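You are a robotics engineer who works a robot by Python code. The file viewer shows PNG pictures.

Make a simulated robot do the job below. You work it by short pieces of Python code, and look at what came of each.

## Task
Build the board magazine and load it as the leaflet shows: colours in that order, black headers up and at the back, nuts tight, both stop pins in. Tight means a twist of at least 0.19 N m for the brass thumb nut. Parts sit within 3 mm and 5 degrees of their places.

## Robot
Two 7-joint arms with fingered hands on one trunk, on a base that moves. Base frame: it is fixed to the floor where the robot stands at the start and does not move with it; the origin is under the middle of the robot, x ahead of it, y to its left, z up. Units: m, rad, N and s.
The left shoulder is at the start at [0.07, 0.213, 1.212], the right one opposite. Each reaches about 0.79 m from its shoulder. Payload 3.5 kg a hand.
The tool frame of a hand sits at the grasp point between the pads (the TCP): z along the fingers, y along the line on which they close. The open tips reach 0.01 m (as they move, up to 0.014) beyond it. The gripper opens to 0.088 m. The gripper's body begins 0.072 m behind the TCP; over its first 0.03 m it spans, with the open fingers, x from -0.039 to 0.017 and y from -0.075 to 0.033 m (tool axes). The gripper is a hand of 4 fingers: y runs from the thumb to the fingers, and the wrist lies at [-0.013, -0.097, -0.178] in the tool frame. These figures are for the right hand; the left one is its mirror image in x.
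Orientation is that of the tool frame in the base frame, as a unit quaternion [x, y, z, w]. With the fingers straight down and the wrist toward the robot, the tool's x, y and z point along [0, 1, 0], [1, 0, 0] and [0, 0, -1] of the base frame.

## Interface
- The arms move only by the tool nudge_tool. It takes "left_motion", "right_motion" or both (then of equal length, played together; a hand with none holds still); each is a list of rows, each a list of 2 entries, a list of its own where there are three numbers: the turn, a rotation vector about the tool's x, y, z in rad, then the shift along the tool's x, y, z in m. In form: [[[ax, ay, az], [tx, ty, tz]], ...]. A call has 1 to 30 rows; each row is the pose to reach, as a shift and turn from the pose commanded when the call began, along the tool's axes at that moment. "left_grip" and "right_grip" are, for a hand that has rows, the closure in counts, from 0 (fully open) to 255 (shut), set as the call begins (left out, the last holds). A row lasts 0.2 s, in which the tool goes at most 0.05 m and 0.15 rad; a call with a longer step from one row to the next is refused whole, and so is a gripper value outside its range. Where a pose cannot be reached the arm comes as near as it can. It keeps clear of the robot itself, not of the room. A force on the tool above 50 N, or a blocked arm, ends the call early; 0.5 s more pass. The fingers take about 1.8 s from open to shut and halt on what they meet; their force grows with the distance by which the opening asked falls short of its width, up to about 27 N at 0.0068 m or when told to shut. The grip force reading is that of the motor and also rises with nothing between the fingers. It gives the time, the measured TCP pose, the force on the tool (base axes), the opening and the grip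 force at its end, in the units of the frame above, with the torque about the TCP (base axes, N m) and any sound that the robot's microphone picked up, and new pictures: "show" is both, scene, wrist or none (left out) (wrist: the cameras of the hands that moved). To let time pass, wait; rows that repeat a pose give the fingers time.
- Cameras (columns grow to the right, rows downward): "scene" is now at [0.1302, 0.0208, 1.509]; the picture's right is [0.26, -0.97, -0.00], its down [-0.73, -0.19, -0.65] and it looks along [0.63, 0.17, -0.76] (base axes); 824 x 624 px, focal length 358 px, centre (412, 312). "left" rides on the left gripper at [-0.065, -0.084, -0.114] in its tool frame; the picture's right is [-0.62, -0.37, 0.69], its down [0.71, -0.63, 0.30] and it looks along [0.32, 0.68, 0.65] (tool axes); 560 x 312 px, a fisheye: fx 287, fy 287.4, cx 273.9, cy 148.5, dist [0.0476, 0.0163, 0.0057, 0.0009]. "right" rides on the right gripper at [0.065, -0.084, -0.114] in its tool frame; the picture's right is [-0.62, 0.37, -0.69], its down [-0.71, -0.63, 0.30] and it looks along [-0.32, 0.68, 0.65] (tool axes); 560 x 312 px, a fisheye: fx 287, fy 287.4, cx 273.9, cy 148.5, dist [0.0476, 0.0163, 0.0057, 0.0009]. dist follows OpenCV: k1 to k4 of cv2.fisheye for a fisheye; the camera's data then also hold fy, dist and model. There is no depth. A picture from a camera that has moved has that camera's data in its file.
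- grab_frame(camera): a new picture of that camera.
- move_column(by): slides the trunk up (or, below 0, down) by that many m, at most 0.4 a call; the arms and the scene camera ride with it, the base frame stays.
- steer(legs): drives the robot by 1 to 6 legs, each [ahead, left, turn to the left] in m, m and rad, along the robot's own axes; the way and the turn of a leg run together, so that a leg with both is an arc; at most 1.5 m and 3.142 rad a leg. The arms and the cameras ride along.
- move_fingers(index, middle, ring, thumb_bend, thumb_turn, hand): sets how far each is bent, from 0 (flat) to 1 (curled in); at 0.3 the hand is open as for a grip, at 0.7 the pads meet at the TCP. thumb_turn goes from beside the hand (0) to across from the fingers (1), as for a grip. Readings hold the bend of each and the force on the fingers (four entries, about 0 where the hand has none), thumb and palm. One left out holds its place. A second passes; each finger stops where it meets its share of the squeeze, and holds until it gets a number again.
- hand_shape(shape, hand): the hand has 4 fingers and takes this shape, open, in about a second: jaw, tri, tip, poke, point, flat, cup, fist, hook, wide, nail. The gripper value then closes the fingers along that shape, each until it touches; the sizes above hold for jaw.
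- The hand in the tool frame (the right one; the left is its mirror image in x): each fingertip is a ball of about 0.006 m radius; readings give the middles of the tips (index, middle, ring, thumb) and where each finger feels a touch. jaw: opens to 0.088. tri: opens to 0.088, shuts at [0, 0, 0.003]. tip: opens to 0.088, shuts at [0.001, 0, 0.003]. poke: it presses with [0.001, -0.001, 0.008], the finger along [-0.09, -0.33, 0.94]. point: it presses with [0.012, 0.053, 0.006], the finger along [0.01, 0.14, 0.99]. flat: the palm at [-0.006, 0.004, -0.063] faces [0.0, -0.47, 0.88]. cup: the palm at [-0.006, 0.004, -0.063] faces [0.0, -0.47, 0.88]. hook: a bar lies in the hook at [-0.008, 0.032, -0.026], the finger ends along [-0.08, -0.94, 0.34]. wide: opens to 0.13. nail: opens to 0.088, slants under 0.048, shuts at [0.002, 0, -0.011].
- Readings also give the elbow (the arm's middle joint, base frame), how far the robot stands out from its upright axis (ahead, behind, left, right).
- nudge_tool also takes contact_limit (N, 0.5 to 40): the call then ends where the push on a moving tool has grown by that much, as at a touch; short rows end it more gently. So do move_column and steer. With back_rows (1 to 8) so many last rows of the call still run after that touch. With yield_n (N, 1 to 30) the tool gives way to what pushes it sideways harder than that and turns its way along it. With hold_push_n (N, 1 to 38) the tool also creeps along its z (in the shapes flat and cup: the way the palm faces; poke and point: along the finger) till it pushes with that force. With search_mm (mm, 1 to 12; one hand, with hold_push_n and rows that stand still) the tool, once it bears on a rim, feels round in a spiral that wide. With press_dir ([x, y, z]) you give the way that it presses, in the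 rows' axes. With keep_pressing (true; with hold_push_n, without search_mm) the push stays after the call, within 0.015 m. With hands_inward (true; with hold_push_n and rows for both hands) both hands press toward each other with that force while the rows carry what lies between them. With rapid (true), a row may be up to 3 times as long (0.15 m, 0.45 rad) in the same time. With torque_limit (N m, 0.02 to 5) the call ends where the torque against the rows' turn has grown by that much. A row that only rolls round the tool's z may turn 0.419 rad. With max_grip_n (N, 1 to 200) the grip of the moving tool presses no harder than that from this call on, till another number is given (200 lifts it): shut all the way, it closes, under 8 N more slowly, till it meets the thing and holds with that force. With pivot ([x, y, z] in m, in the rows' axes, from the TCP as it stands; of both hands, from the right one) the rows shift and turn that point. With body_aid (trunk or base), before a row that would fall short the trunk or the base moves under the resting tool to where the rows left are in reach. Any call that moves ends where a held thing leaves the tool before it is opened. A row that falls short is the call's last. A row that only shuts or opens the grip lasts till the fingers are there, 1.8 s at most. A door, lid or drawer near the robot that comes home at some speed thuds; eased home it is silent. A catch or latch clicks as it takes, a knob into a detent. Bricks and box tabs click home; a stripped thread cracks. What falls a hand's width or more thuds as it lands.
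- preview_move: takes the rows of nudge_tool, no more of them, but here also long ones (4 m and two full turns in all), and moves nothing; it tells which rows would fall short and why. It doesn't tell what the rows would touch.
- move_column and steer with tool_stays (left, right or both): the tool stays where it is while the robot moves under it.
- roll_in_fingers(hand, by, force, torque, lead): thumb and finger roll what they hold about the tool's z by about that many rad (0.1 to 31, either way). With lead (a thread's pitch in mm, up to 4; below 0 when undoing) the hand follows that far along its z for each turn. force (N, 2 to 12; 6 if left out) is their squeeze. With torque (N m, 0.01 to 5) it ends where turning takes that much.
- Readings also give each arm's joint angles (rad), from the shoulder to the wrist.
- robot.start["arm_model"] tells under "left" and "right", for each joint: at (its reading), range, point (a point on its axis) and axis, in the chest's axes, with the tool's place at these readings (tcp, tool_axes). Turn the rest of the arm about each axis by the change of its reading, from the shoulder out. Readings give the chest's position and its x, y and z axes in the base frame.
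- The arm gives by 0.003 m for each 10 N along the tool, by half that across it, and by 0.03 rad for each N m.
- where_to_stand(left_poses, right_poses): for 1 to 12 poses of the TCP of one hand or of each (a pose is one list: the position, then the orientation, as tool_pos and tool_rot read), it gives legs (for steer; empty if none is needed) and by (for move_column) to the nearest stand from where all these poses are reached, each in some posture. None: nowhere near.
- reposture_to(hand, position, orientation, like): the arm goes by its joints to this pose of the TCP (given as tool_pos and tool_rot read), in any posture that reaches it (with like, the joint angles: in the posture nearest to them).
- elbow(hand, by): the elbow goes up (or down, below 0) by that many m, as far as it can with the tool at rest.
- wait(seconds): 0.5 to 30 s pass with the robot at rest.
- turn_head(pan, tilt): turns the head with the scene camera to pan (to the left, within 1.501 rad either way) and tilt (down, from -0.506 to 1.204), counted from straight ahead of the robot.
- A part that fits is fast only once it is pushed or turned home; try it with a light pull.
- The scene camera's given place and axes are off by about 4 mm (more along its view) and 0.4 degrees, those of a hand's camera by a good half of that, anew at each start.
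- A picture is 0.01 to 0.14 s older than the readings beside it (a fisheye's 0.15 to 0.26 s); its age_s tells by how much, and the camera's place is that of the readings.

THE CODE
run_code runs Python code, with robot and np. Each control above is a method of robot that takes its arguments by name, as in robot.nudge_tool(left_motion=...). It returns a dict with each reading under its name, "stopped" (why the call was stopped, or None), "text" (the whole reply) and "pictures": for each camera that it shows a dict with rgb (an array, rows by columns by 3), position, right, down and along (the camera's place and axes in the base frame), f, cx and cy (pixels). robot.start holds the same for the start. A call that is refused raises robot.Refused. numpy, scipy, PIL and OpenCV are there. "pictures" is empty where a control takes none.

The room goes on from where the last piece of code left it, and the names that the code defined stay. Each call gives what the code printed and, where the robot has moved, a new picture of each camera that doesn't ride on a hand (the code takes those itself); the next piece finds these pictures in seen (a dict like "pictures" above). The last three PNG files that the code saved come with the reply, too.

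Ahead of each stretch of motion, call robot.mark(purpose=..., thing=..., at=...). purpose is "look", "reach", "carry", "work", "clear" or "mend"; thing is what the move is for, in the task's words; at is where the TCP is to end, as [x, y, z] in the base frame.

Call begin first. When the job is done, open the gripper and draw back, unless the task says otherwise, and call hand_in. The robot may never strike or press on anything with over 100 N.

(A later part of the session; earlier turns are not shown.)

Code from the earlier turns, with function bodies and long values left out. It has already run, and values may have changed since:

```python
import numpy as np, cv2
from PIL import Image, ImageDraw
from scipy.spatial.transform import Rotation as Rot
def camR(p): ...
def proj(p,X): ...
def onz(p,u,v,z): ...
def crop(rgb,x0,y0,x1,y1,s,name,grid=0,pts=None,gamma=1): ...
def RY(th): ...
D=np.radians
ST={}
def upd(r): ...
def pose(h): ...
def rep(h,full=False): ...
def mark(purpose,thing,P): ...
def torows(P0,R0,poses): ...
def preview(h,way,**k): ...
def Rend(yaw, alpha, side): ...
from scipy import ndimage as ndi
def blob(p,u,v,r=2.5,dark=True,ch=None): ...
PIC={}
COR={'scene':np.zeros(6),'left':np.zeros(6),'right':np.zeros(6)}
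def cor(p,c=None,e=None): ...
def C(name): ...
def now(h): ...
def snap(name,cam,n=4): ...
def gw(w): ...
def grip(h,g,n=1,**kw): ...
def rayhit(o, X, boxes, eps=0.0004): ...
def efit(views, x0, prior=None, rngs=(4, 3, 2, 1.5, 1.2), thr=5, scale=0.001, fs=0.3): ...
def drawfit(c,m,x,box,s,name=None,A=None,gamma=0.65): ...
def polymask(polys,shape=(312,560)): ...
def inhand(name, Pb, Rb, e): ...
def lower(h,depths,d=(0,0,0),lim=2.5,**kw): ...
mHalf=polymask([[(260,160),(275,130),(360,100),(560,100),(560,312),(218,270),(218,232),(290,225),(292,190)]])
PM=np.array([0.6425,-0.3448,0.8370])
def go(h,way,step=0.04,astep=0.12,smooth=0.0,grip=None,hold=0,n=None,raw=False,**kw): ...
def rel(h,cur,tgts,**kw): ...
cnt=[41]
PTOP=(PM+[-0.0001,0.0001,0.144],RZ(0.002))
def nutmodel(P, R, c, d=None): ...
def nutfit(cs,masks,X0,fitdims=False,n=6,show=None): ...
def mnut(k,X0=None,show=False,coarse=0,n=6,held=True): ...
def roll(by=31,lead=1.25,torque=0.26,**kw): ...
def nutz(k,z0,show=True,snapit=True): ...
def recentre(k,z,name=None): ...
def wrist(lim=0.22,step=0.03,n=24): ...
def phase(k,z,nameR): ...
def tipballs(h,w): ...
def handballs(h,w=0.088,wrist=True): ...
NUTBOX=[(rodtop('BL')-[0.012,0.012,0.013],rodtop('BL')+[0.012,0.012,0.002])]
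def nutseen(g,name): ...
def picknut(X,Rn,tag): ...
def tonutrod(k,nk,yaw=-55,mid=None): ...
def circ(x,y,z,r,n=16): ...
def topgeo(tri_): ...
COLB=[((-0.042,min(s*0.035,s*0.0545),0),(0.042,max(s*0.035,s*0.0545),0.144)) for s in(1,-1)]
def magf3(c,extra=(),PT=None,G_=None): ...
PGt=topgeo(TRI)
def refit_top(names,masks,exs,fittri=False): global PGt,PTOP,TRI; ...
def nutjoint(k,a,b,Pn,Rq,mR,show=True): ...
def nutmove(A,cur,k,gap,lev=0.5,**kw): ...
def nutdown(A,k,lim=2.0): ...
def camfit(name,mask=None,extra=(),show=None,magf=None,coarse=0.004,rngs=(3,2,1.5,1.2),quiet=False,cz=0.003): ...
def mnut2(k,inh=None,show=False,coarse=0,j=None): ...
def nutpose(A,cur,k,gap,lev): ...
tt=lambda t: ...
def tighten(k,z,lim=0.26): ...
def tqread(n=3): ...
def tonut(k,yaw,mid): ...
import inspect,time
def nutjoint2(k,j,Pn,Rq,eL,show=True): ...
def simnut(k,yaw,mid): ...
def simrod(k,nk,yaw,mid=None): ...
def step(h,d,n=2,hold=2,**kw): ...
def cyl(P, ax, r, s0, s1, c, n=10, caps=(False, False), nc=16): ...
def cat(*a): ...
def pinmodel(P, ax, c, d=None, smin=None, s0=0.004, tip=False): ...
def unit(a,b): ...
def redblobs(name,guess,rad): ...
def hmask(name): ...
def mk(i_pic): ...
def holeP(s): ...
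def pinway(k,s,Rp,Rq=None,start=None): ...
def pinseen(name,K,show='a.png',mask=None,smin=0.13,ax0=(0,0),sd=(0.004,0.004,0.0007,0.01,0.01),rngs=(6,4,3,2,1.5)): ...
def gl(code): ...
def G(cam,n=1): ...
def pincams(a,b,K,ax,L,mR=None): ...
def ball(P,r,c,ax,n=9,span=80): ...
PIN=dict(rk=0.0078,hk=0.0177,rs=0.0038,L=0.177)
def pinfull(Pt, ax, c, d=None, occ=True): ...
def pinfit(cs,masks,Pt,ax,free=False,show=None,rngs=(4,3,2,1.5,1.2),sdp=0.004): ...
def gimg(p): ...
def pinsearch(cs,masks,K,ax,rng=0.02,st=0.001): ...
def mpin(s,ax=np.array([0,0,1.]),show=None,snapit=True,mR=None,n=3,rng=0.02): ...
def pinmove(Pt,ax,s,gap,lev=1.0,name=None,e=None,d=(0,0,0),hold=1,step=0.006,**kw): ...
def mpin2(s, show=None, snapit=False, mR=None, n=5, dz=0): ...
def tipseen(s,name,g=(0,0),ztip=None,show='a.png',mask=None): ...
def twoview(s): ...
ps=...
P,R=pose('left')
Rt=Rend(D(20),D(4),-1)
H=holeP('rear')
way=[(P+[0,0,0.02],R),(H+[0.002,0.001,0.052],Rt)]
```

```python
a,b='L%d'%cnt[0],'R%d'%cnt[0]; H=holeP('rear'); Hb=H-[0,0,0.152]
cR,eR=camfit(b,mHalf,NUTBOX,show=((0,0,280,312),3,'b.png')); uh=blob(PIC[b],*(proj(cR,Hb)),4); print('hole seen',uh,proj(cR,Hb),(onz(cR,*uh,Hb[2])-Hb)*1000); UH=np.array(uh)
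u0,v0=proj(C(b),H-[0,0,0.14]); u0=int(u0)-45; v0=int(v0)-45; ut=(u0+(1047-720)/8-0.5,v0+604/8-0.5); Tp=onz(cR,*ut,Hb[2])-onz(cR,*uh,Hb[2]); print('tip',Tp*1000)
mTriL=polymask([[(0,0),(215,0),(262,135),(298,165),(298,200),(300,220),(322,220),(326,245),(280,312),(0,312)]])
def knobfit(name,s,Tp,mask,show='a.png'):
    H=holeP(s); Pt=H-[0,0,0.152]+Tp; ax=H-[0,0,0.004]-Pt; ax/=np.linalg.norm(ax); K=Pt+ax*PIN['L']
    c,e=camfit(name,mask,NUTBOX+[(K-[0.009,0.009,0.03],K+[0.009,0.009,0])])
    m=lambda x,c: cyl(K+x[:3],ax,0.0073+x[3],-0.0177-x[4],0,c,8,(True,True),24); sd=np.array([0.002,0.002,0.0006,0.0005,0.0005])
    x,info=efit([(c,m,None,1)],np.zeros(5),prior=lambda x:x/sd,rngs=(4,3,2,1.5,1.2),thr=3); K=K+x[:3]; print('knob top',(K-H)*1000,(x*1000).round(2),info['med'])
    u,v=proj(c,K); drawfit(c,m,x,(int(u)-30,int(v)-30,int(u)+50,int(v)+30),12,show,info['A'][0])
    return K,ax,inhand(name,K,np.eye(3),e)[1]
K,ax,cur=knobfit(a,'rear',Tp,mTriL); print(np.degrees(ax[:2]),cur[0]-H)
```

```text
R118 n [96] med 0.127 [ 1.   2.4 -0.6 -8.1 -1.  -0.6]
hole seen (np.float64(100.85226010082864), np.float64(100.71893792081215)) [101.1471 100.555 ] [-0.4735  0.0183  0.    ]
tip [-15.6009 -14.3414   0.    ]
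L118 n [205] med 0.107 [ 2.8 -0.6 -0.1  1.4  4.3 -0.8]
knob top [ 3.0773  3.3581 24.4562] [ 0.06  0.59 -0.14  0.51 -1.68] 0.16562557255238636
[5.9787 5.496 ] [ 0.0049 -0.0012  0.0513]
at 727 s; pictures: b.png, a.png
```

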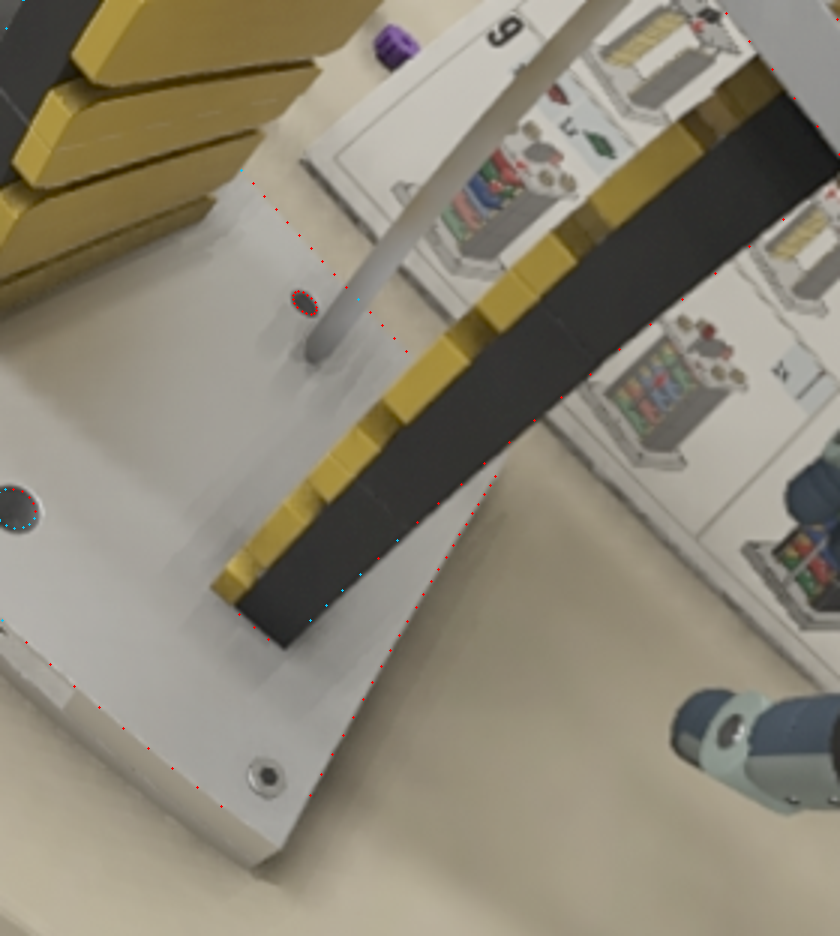

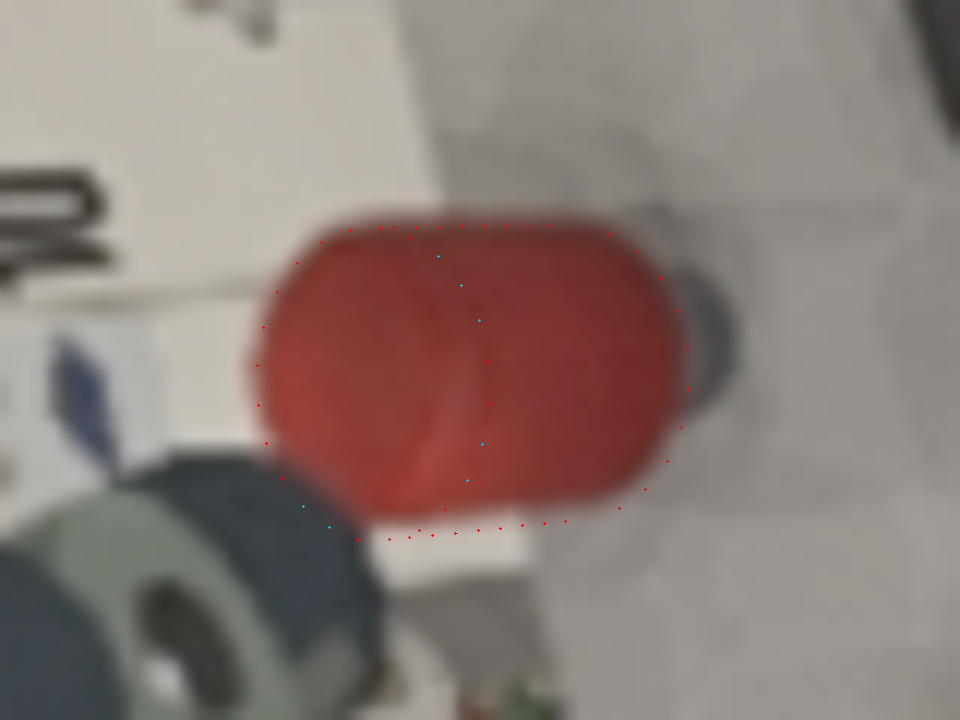

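```python
TRI=np.array([-0.0012,0.0,0.003]); Rf=Rend(D(20),D(6),-1); Rl=Rot.from_rotvec(np.cross([0,0,1.],ax)).as_matrix(); Rg=Rl@Rf
Pg=K-ax*0.0075-Rg@TRI; print(Pg-H,Rg[:,2])
r=rel('left',cur,[(Pg+[0,0,0.016],Rg),(Pg,Rg)],step=0.008,astep=0.05,raw=True,hold=1,contact_limit=3); rep('left')
cnt[0]+=1; now('left'); snap('L%d'%cnt[0],'left',5)
K1,ax,cur=knobfit('L%d'%cnt[0],'rear',Tp,mTriL); dt=cur[1].T@(K1-ax*0.0075-cur[0])-TRI; print('corr',dt*1000)
crop(PIC['L%d'%cnt[0]]['rgb'],200,120,400,270,6,'b.png',gamma=0.8)
```

```text
[0.0034 0.0032 0.02  ] [-0.0059 -0.06   -0.9982]
left P [ 0.6948 -0.3404  1.0077] z [-0.004 -0.05  -0.999] y [ 0.347 -0.937  0.046] F [-0.4  0.4 -0.3] T [ 0.02 -0.02  0.01] w 0.0347 gf 0.0
   q [2.054, 0.054, 0.559, 1.581, 0.024, -0.03, -0.794] elbow [ 0.581 -0.041  1.39 ] chest [ 0.1913 -0.1376  1.2713] stopped None t 729.0
L119 n [219] med 0.172 [-0.6 -1.   2.1  1.7  1.7 -0.7]
knob top [ 3.3723  3.0266 24.4717] [ 0.36  0.26 -0.13  0.48 -1.12] 0.15986642236018225
corr [1.0887 0.7901 0.6354]
at 729 s; pictures: scene, a.png, b.png
```

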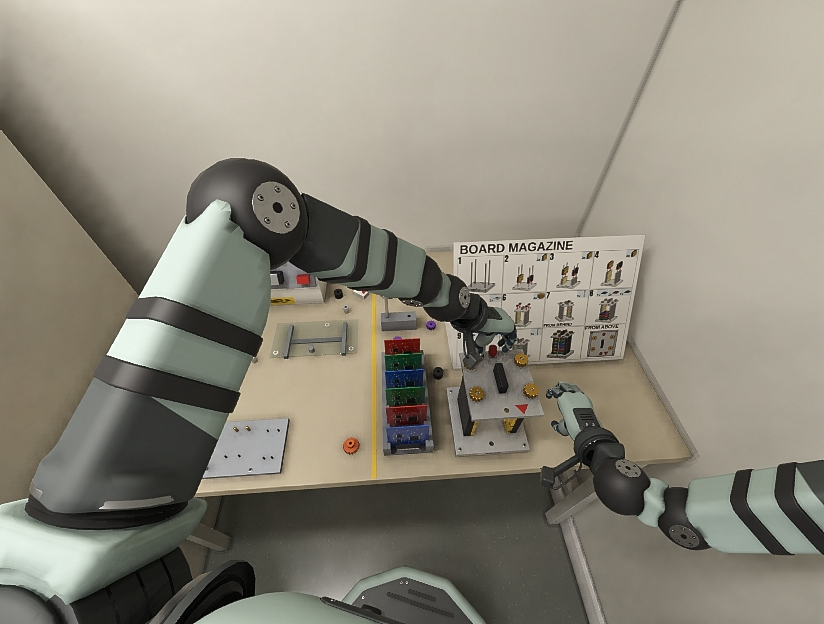

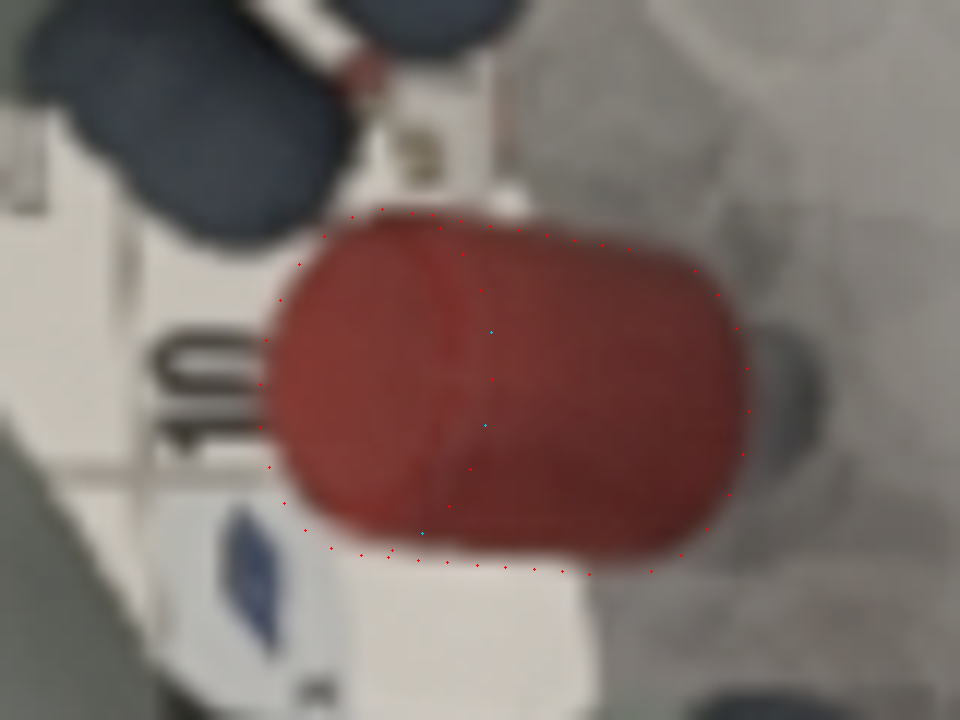

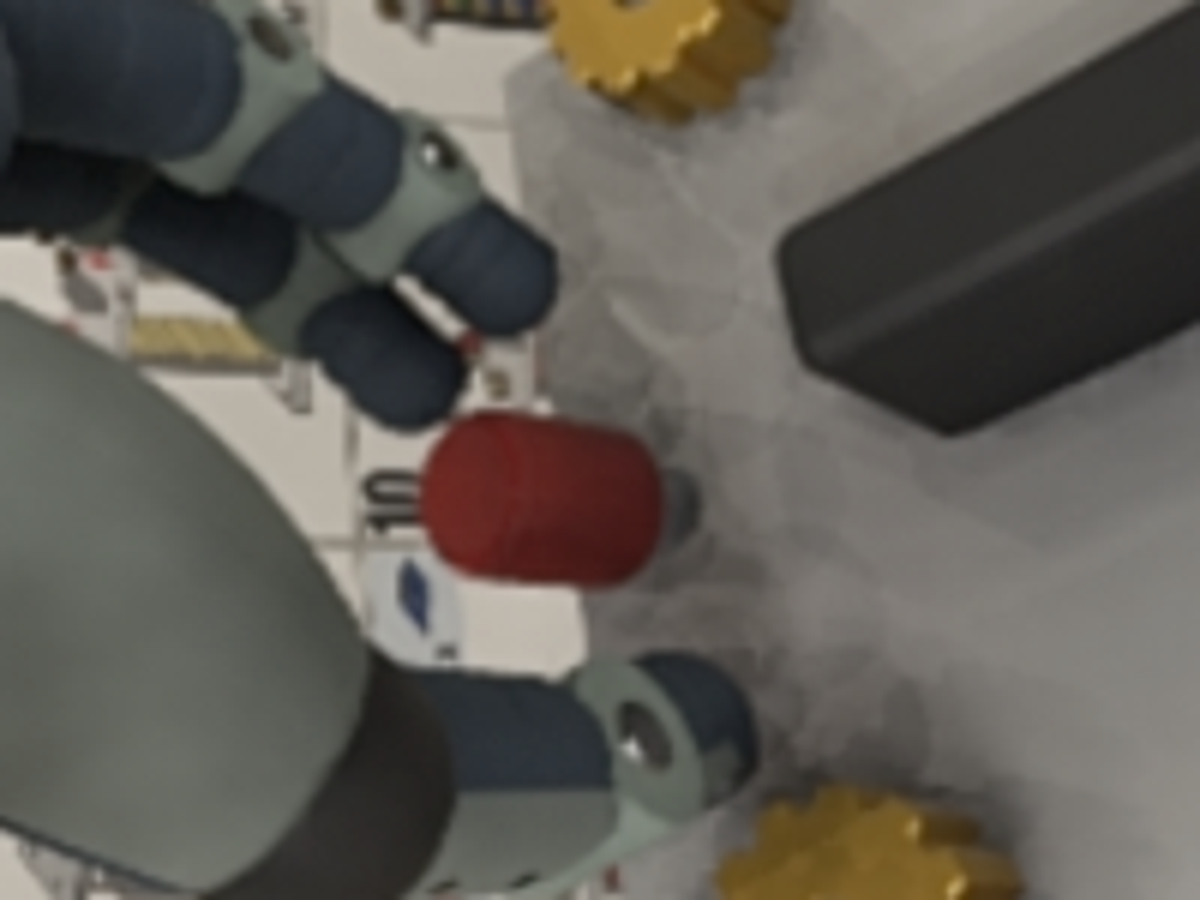

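```python
r=upd(robot.nudge_tool(left_motion=[[[0,0,0],[0.0012,0.0003,0.0006]]]*7,left_grip=255,max_grip_n=8)); rep('left'); print(ST['left_finger forces'],ST.get('left_touch'),ST['left_fingertips'])
cnt[0]+=1; now('left'); now('right'); snap('L%d'%cnt[0],'left',5); snap('R%d'%cnt[0],'right',6); twoview('rear')
```

```text
left P [ 0.6958 -0.3399  1.0071] z [-0.006 -0.05  -0.999] y [ 0.345 -0.937  0.045] F [ 0.6 -0.6  0.6] T [-0.03  0.02  0.02] w 0.0077 gf 6.1
   q [2.054, 0.054, 0.557, 1.58, 0.023, -0.033, -0.794] elbow [ 0.582 -0.04   1.39 ] chest [ 0.1912 -0.1378  1.2713] stopped None t 730.8
[4.4, 2.0, 0.0, 0.1, 4.8, 0.0] [[-0.0051, 0.0074, 0.005], [0.0035, 0.0071, 0.0032], None, [0.0, -0.0069, 0.0018]] [[-0.0087, 0.0109, 0.0046], [0.0078, 0.0108, 0.0034], [0.0207, -0.0057, -0.0497], [0.0, -0.0115, 0.0035]]
at 731 s; pictures: scene, a.png
```

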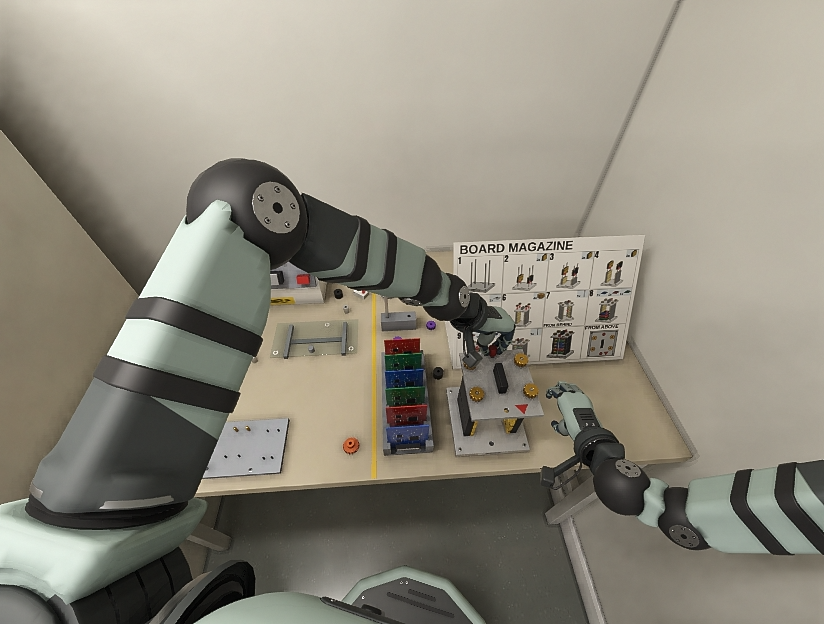

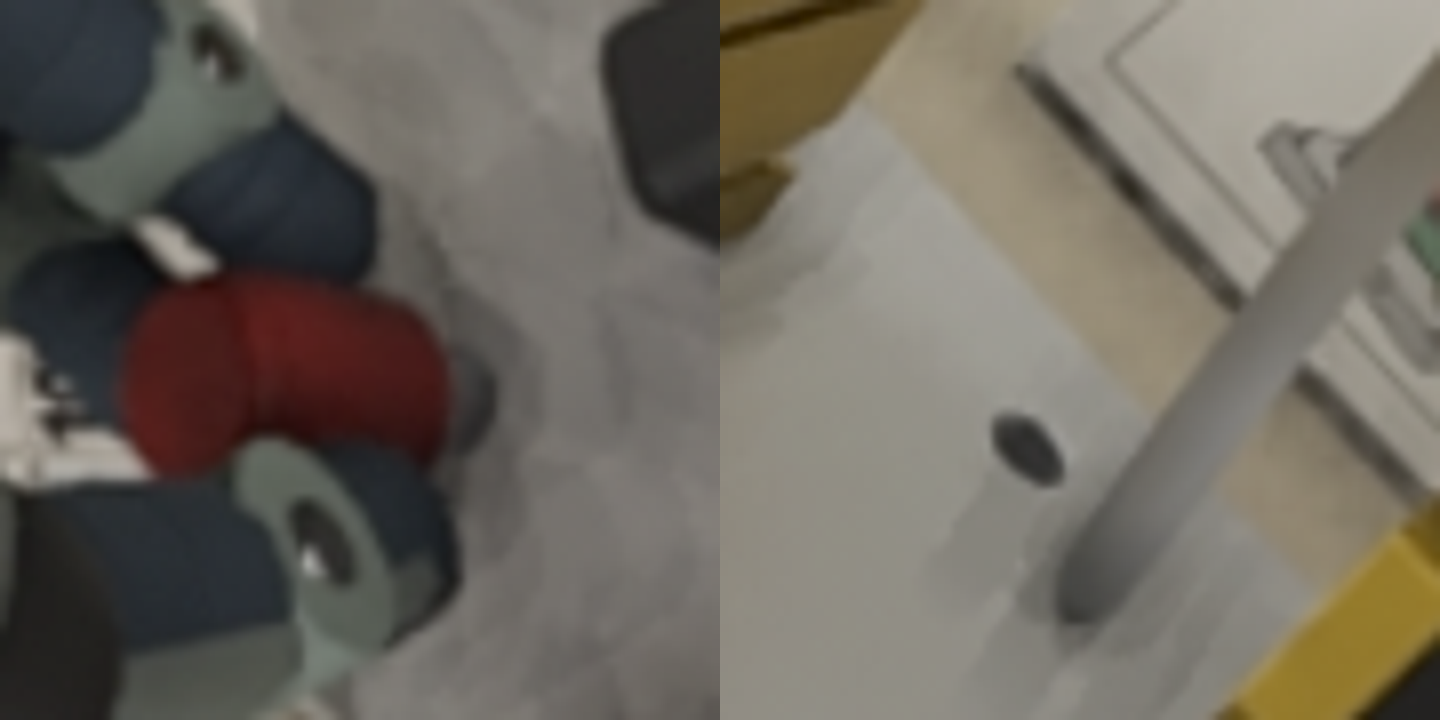

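```python
CONE=dict(rt=0.0018,hc=0.006)
def pintip(Pt,ax,c,d=None,smax=0.13):
    d=d or CONE; rs=PIN['rs']+d.get('drs',0); o=c['position']-Pt; op=o-ax*(o@ax); e1=op/np.linalg.norm(op); e2=np.cross(ax,e1); X=[];T=[]
    sl=(rs-d['rt'])/d['hc']; ca=np.clip(sl*(o@ax)/np.linalg.norm(op),-0.95,0.95); sa=np.sqrt(1-ca*ca)
    for sg in(-1,1):
        n=ca*e1+sg*sa*e2; g=ax*d['hc']+n*(rs-d['rt']); g/=np.linalg.norm(g)
        for t in(0.15,0.4,0.65,0.9): X.append(Pt+ax*d['hc']*t+n*(d['rt']+t*(rs-d['rt']))); T.append(g)
    for t in np.linspace(-1,1,5)*np.arccos(ca)*0.8: X.append(Pt+d['rt']*(np.cos(t)*e1+np.sin(t)*e2)); T.append(-np.sin(t)*e1+np.cos(t)*e2)
    X,T,V=cat((np.array(X),np.array(T),np.ones(len(X),bool)),cyl(Pt,ax,rs,d['hc'],smax,c,40))
    V=V&~rayhit(PTOP[1].T@(c['position']-PTOP[0]),(X-PTOP[0])@PTOP[1],PGt[2],0.0)&~rayhit(c['position']-PM,X-PM,COLB,0)&(X[:,2]>PM[2]-0.0002)
    return X,T,V
def tipseen(s,name,z0=0,sz=0.0002,free=False,show='a.png',mask=None,e=None,dh=np.zeros(3),rng=0.024):
    H=holeP(s); Hb=H-[0,0,0.152]+dh; M=H-[0,0,0.004]; p=PIC[name]; c=cor(p,COR[p['cam']],e)
    def pp(x): Pt=Hb+[x[0],x[1],z0+x[2]]; a=M+[x[3],x[4],0]-Pt; return Pt,a/np.linalg.norm(a)
    m=lambda x,c: pintip(*pp(x),c,dict(rt=CONE['rt']+x[5],hc=CONE['hc']+x[6],drs=CONE.get('drs',0)+x[7])); sd=np.array([0.03,0.03,sz,0.001,0.001]+([0.001,0.002,0.0003] if free else [1e-6]*3)); G_=gimg(c); cand=[]
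    for du in np.arange(-rng,rng+1e-6,0.0015):
        for dv in np.arange(-rng,rng+1e-6,0.001):
            X,T,V=m(np.r_[du,dv,np.zeros(6)],c); uv=proj(c,X[V]); w=np.where(np.arange(len(V))<13,4,1)[V]; cand.append(((w*ndi.map_coordinates(G_,[uv[:,1],uv[:,0]],order=1)).sum(),du,dv))
    sc,du,dv=max(cand); x,info=efit([(c,m,mask,1)],np.r_[du,dv,np.zeros(6)],prior=lambda x:x/sd,rngs=(2,1.5,1.2),thr=2.5)
    print('tip from the hole',(x*1000).round(2),'sd',(info['sd'][:3]*1000).round(2),info['n'],round(info['med'],2))
    if show:
        th=np.linspace(0,6.28,20); both=lambda x,c: cat(m(x,c),(Hb+0.0042*np.c_[np.cos(th),np.sin(th),0*th],np.c_[-np.sin(th),np.cos(th),0*th],np.ones(20,bool))); u,v=proj(c,Hb)
        drawfit(c,both,x,(max(0,int(u)-35),max(0,int(v)-40),int(u)+45,int(v)+35),12,show)
    return x
RC0=PIC[b]; dh=onz(cR,*UH,Hb[2])-Hb
def rsnap():
    cnt[0]+=1; n='R%d'%cnt[0]; snap(n,'right',6)
    for k in('position','right','down','along','tool'): PIC[n][k]=RC0[k]   # the right hand has not moved
    return n
n=rsnap(); t0=time.time(); x=tipseen('rear',n,free=True,e=eR,dh=dh); print(time.time()-t0)
```

```text
tip from the hole [-14.3  -16.74   0.01  -0.09   1.36  -0.18  -2.02   0.09] sd [0.63 0.12 0.2 ] [84] 0.08
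4.525661468505859
at 731 s; pictures: a.png
```

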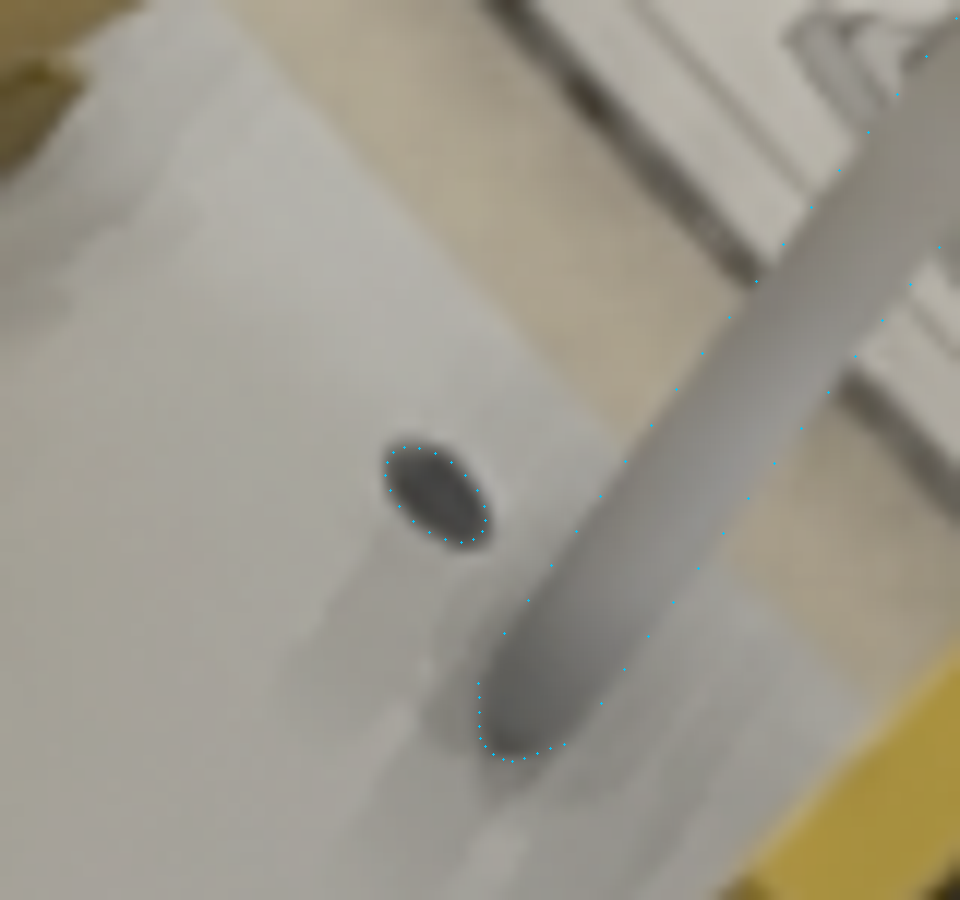

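```python
CONE=dict(rt=0.0016,hc=0.004,drs=0.0001)
def lcur(mask=None):
    cnt[0]+=1; n='L%d'%cnt[0]; now('left'); snap(n,'left',4); P,R=PIC[n]['tool']
    c,e=camfit(n,mTriL if mask is None else mask,NUTBOX+[(P-[0.012,0.012,0.03],P+[0.012,0.012,0.008])],quiet=True); return inhand(n,P,np.eye(3),e)[1]
cur=lcur(); M=H-[0,0,0.004]; Pt=Hb+[x[0],x[1],0]; ax=(M-Pt)/np.linalg.norm(M-Pt); print(cur[0]-H,np.degrees(ax[:2]))
rv=np.cross(ax,[0,0,1.]); P1=cur[0]+ax*0.004; tg=[(cur[0]+ax*0.002,cur[1]),(P1,cur[1])]+[(M+Rot.from_rotvec(rv*f).as_matrix()@(P1-M),Rot.from_rotvec(rv*f).as_matrix()@cur[1]) for f in(0.5,1.0)]
print((tg[-1][0]-H)*1000, (tg[-1][0]+tg[-1][1]@TRI-H)*1000)
rel('left',cur,tg,step=0.002,astep=0.025,raw=True,hold=2,contact_limit=4); rep('left'); print(ST['left_finger forces'],ST.get('left_touch'))
cur2=lcur(); print('hand',(cur2[0]-H)*1000,'grip middle',(cur2[0]+cur2[1]@TRI-H)*1000); Z0=cur[0][2]+(Pt-Hb)[2]
zt=(cur2[0][2]-cur[0][2])-np.linalg.norm(cur[0]-Pt)*(1-ax[2]); print('tip height',zt)
n=rsnap(); x=tipseen('rear',n,z0=zt,sz=0.0005,e=eR,dh=dh,rng=0.015)
```

```text
[0.0046 0.0031 0.0197] [5.4742 6.4092]
[ 2.327   0.4107 24.2681] [ 1.4811  0.1805 21.1582]
left P [ 0.6928 -0.3429  1.0111] z [ 0.088  0.052 -0.995] y [ 0.345 -0.938 -0.018] F [-0.9 -1.  -1.3] T [-0.02 -0.02  0.01] w 0.008 gf 8.0
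   q [2.119, -0.049, 0.559, 1.597, 0.138, -0.003, -0.752] elbow [ 0.562 -0.068  1.402] chest [ 0.1911 -0.1377  1.2713] stopped None t 732.9
[5.0, 3.3, 0.0, 0.0, 7.8, 0.0] [[-0.0059, 0.0084, 0.0041], [0.005, 0.0064, 0.0031], None, [0.0006, -0.0065, 0.0025]]
hand [ 1.1393  0.6035 24.5196] grip middle [ 0.2837  0.3432 21.4148]
tip height 0.0028884468535244003
tip from the hole [ 5.71  3.98 -0.14  0.12  1.88  0.    0.   -0.  ] sd [0.74 0.15 0.49] [80] 0.07
at 733 s; pictures: scene, a.png
```

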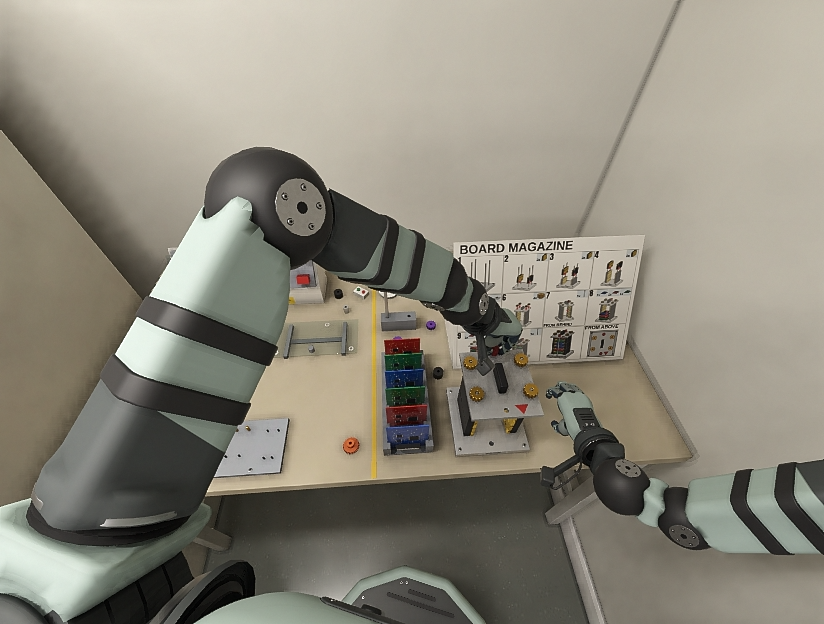

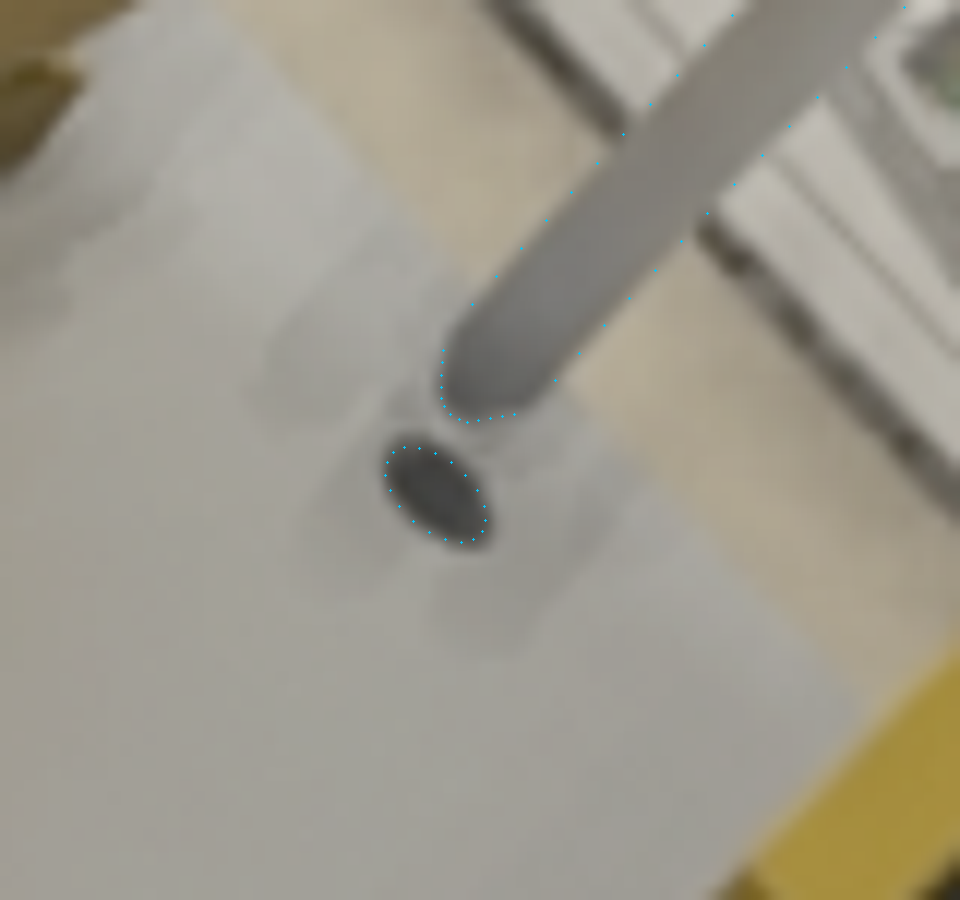

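```python
def swing(cur,s,dx,dz,gain=1.0,**kw):
    M=holeP(s)-[0,0,0.004]; rv=np.cross([0,0,-1.],np.r_[dx,0])/0.148*gain; Q=Rot.from_rotvec(rv).as_matrix()
    rel('left',cur,[(M+Q@(cur[0]-M)+[0,0,dz],Q@cur[1])],step=0.002,astep=0.02,raw=True,hold=2,contact_limit=4); rep('left'); print(ST['left_finger forces'],ST.get('left_touch'))
    c2=lcur(); print('grip middle',(c2[0]+c2[1]@TRI-holeP(s))*1000); return c2
cur3=swing(cur2,'rear',-x[:2],-0.001); zt+=cur3[0][2]-cur2[0][2]; print(zt)
n=rsnap(); x=tipseen('rear',n,z0=zt,sz=0.0005,e=eR,dh=dh,rng=0.012)
```

```text
left P [ 0.6941 -0.3423  1.0111] z [ 0.054  0.026 -0.998] y [ 0.345 -0.938 -0.006] F [-0.7 -0.6  0.5] T [0.01 0.04 0.  ] w 0.0091 gf 8.4
   q [2.1, -0.021, 0.557, 1.583, 0.105, -0.026, -0.761] elbow [ 0.566 -0.065  1.4  ] chest [ 0.1911 -0.1378  1.2713] stopped None t 734.1
[5.6, 2.6, 0.0, 0.0, 7.6, 0.1] [[-0.0061, 0.0075, 0.0038], [0.0038, 0.0068, 0.0031], None, [-0.0009, -0.0062, 0.0024]]
grip middle [ 1.6692  1.0281 21.1701]
0.00260587718214355
tip from the hole [-6.2  -0.59 -0.35  0.46  1.83  0.   -0.   -0.  ] sd [0.76 0.16 0.51] [77] 0.15
at 734 s; pictures: scene, a.png
```

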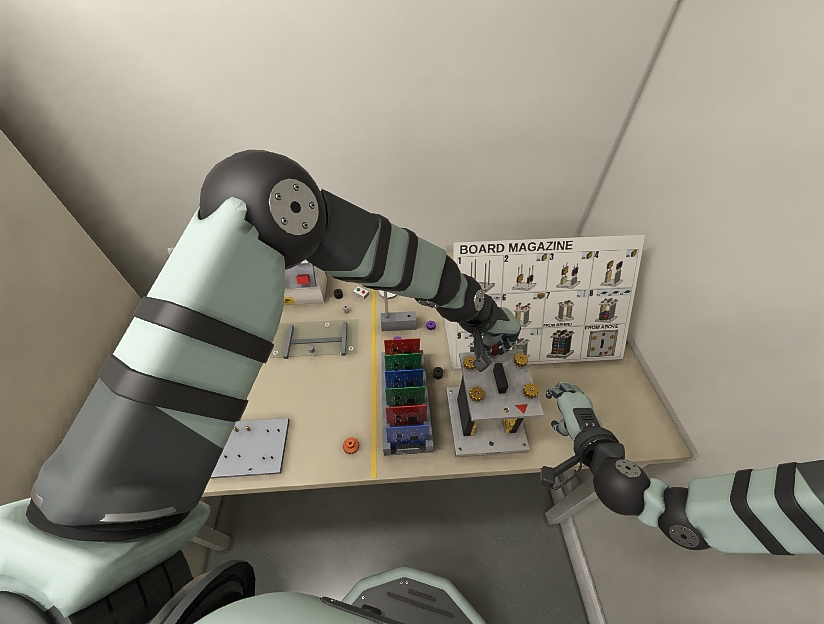

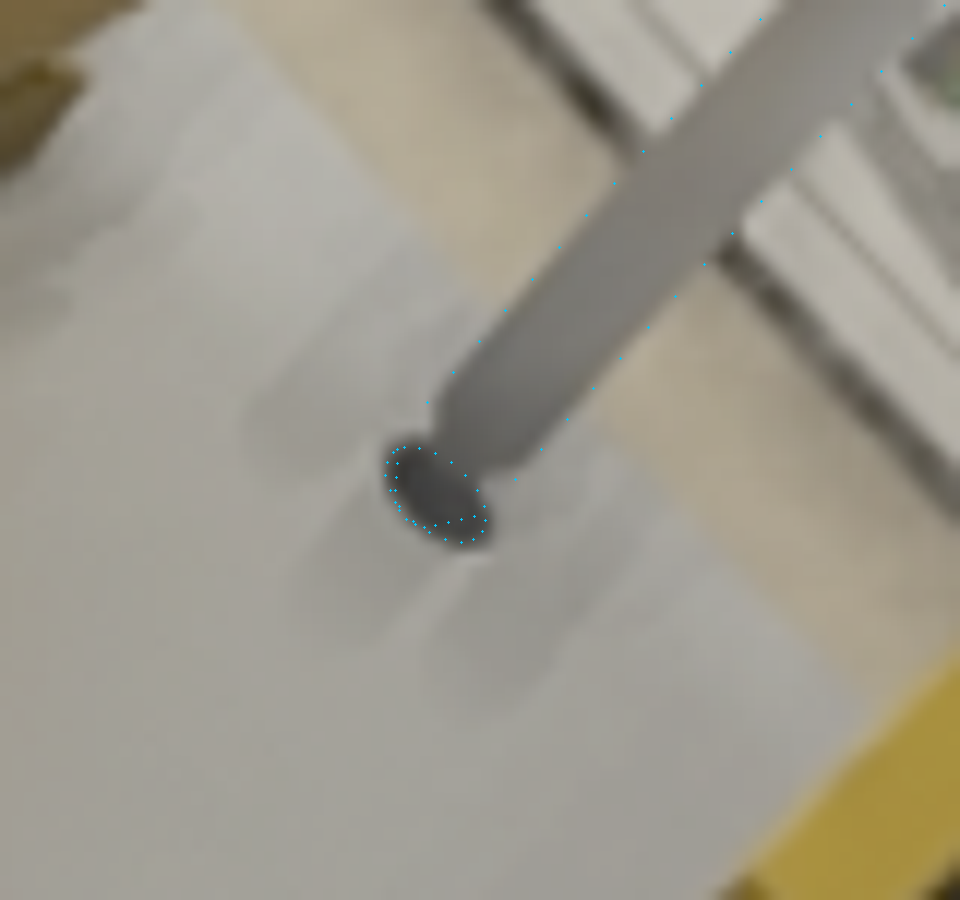

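```python
mh=np.zeros((312,560),np.uint8); th=np.linspace(0,6.28,20); cv2.fillConvexPoly(mh,proj(cR,Hb+dh+0.0062*np.c_[np.cos(th),np.sin(th),0*th]).round().astype(np.int32),1)
x=tipseen('rear',n,z0=zt,sz=0.0005,e=eR,dh=dh,rng=0.0015,mask=mh)
```

```text
tip from the hole [ 0.41  0.64 -0.1   0.2   1.79  0.   -0.   -0.  ] sd [0.8  0.16 0.49] [70] 0.08
at 734 s; pictures: a.png
```

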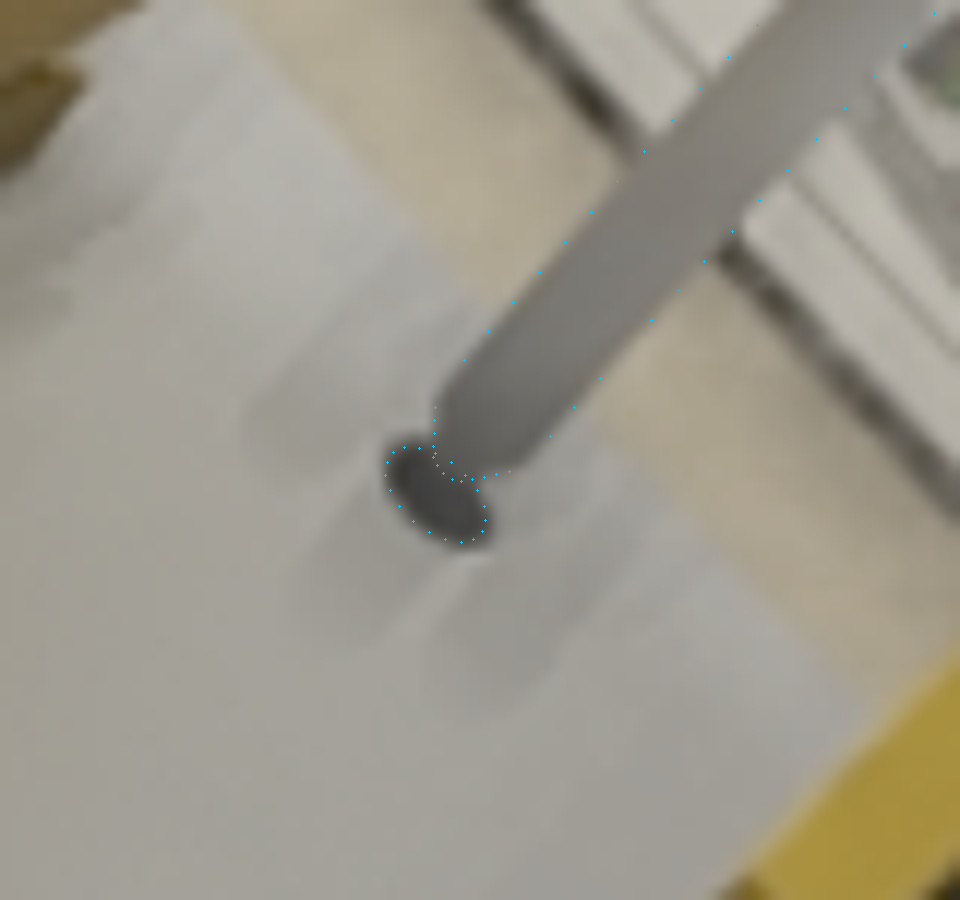

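```python
mark('carry','rear stop pin',holeP('rear')+[0,0,0.012])
d=lower('left',[1.5,3,4.5,6,7.5,9,10.3,11.5,12.5,13.5],lim=3); print(ST['left_finger forces'],ST.get('left_touch'))
c4=lcur(); print('grip middle',(c4[0]+c4[1]@TRI-H)*1000)
cnt[0]+=1; now('left'); now('right'); snap('L%d'%cnt[0],'left',5); snap('R%d'%cnt[0],'right',6); twoview('rear')
```

```text
left P [ 0.6943 -0.3427  0.9989] z [ 0.054  0.026 -0.998] y [ 0.345 -0.938 -0.006] F [-0.3 -1.4  0.9] T [-0.02  0.02 -0.01] w 0.009 gf 8.4
   q [2.07, -0.026, 0.546, 1.571, 0.094, -0.009, -0.771] elbow [ 0.571 -0.062  1.389] chest [ 0.1911 -0.1368  1.2713] stopped stopped in row 10 (left hand): the force on the tool changed by as much as was asked; the commanded pose now lies on the row's line, as far along as the tool got t 736.8
moved [  0.6816   0.2724 -10.7691]
[7.7, 3.9, 0.0, 0.0, 7.0, 0.0] [[-0.0047, 0.0081, 0.0035], [0.0043, 0.0082, 0.0031], None, [0.0, -0.007, 0.0025]]
grip middle [1.9392 1.0037 8.5483]
at 737 s; pictures: scene, a.png
```

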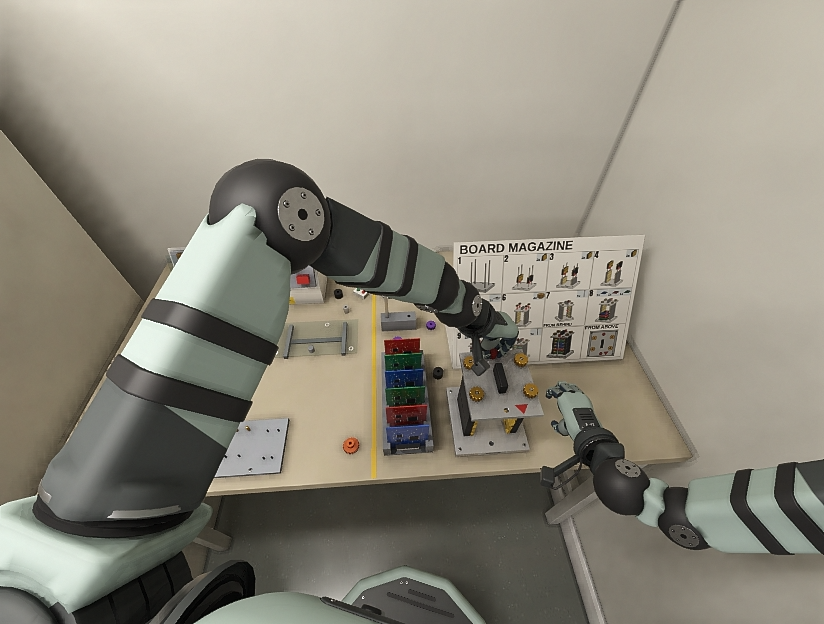

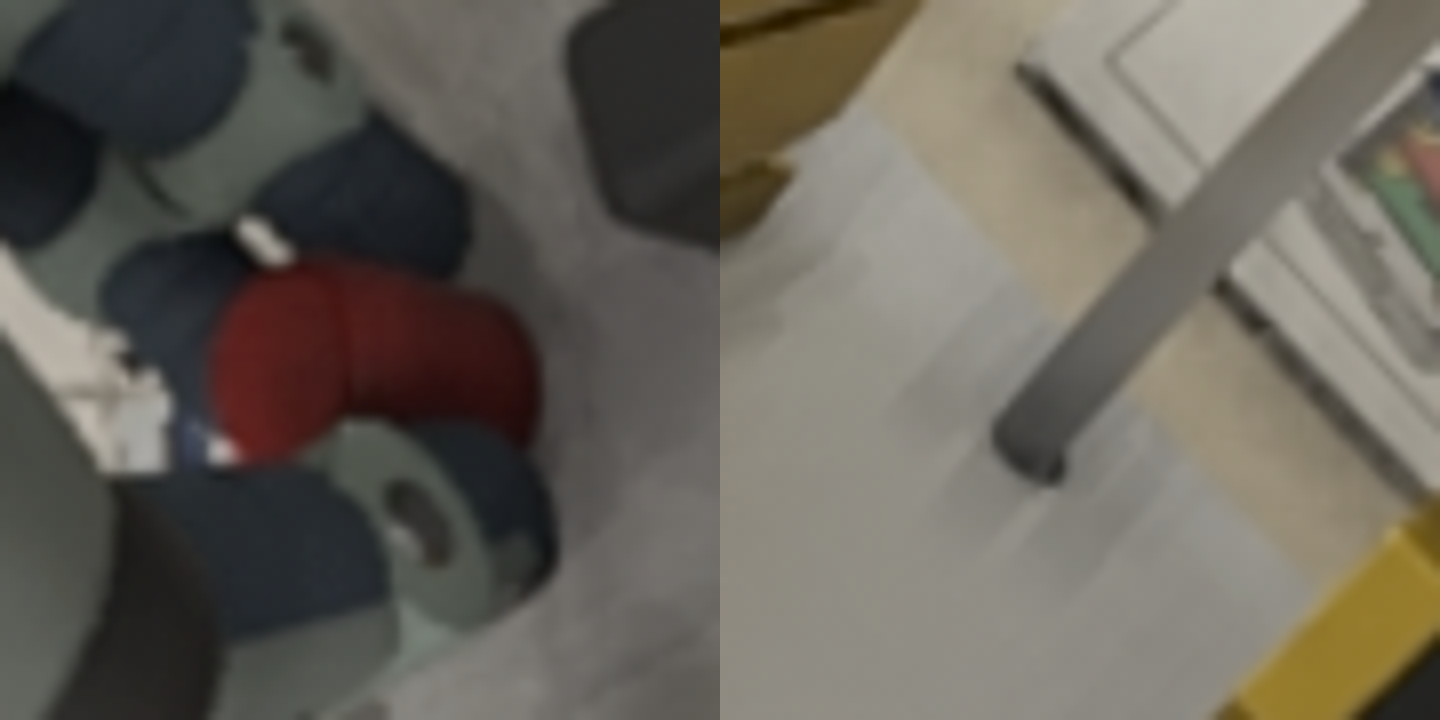

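```python
RK=np.array([[0.591,-0.133,0.929],[0.591,-0.213,0.929],[0.591,-0.173,0.84],[0.791,-0.133,0.929],[0.791,-0.213,0.929]])
for n in PIC:
    try:
        c=C(n); uv=proj(c,RK); H_,W_=c['rgb'].shape[:2]; cc=(RK-c['position'])@camR(c)
        ok=(uv[:,0]>0)&(uv[:,0]<W_)&(uv[:,1]>0)&(uv[:,1]<H_)&(cc[:,2]>0); d=np.linalg.norm(c['position']-[0.62,-0.17,0.9])
        if ok[:3].sum()>=2 and n[0]!='S' and d<0.33: print(n,ok.astype(int),round(d,2),c['position'].round(2),end=' | ')
    except Exception as e: pass
snap('Sb','scene',8); c=C('Sb'); crop(c['rgb'],370,325,450,465,7,'a.png',gamma=0.8)
```

```text
R5 [1 1 1 1 1] 0.3 [ 0.48 -0.38  1.07] | R6 [1 1 1 1 1] 0.3 [ 0.49 -0.39  1.06] | R7 [1 1 1 1 1] 0.3 [ 0.49 -0.39  1.06] | R8 [1 1 1 1 1] 0.3 [ 0.49 -0.39  1.06] | R9 [1 1 1 1 1] 0.3 [ 0.49 -0.39  1.06] | R10 [1 1 1 1 1] 0.29 [ 0.49 -0.39  1.04] | R11 [1 1 1 1 1] 0.25 [ 0.49 -0.39  0.89] | L24 [0 1 1 0 0] 0.27 [ 0.57 -0.22  1.16] | L25 [0 1 1 0 0] 0.27 [ 0.57 -0.21  1.16] | L26 [0 1 1 0 0] 0.25 [ 0.57 -0.21  1.15] | L41 [0 1 1 0 0] 0.27 [ 0.57 -0.22  1.17] | L42 [0 1 1 0 0] 0.27 [ 0.58 -0.21  1.16] | L43 [0 1 1 0 0] 0.26 [ 0.58 -0.21  1.16] | L44 [0 1 1 0 0] 0.25 [ 0.58 -0.21  1.14] | L45 [0 1 1 0 0] 0.2 [ 0.58 -0.21  1.09] | L50 [1 1 1 1 1] 0.29 [ 0.44 -0.06  1.09] | L46 [1 1 1 1 1] 0.28 [ 0.45 -0.06  1.09] | L47 [1 1 1 1 1] 0.28 [ 0.45 -0.06  1.09] | L48 [1 1 1 1 1] 0.28 [ 0.45 -0.06  1.09] | L49 [1 1 1 1 1] 0.28 [ 0.45 -0.06  1.09] | L60 [1 1 1 1 1] 0.28 [ 0.45 -0.06  1.09] | L61 [1 1 1 1 1] 0.28 [ 0.45 -0.06  1.09] | L74 [1 1 1 1 1] 0.25 [ 0.48 -0.05  1.07] | L75 [1 1 1 1 1] 0.25 [ 0.48 -0.06  1.07] | L76 [1 1 1 1 1] 0.25 [ 0.48 -0.05  1.07] | L77 [1 1 1 1 1] 0.25 [ 0.48 -0.05  1.07] | Lb [0 1 1 0 0] 0.22 [ 0.6  -0.22  1.11] |
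at 737 s; pictures: a.png
```

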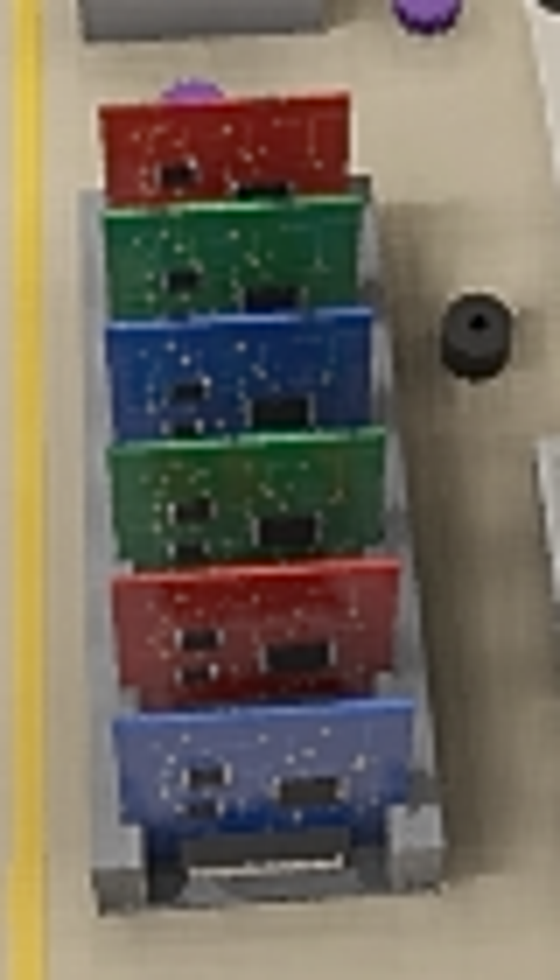

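```python
for n,f in (('L77','a.png'),('R11','b.png'),('R10','c.png')):
    crop(PIC[n]['rgb'],0,0,560,312,3,f,gamma=0.8)
```

```text
at 737 s; pictures: a.png, b.png, c.png
```

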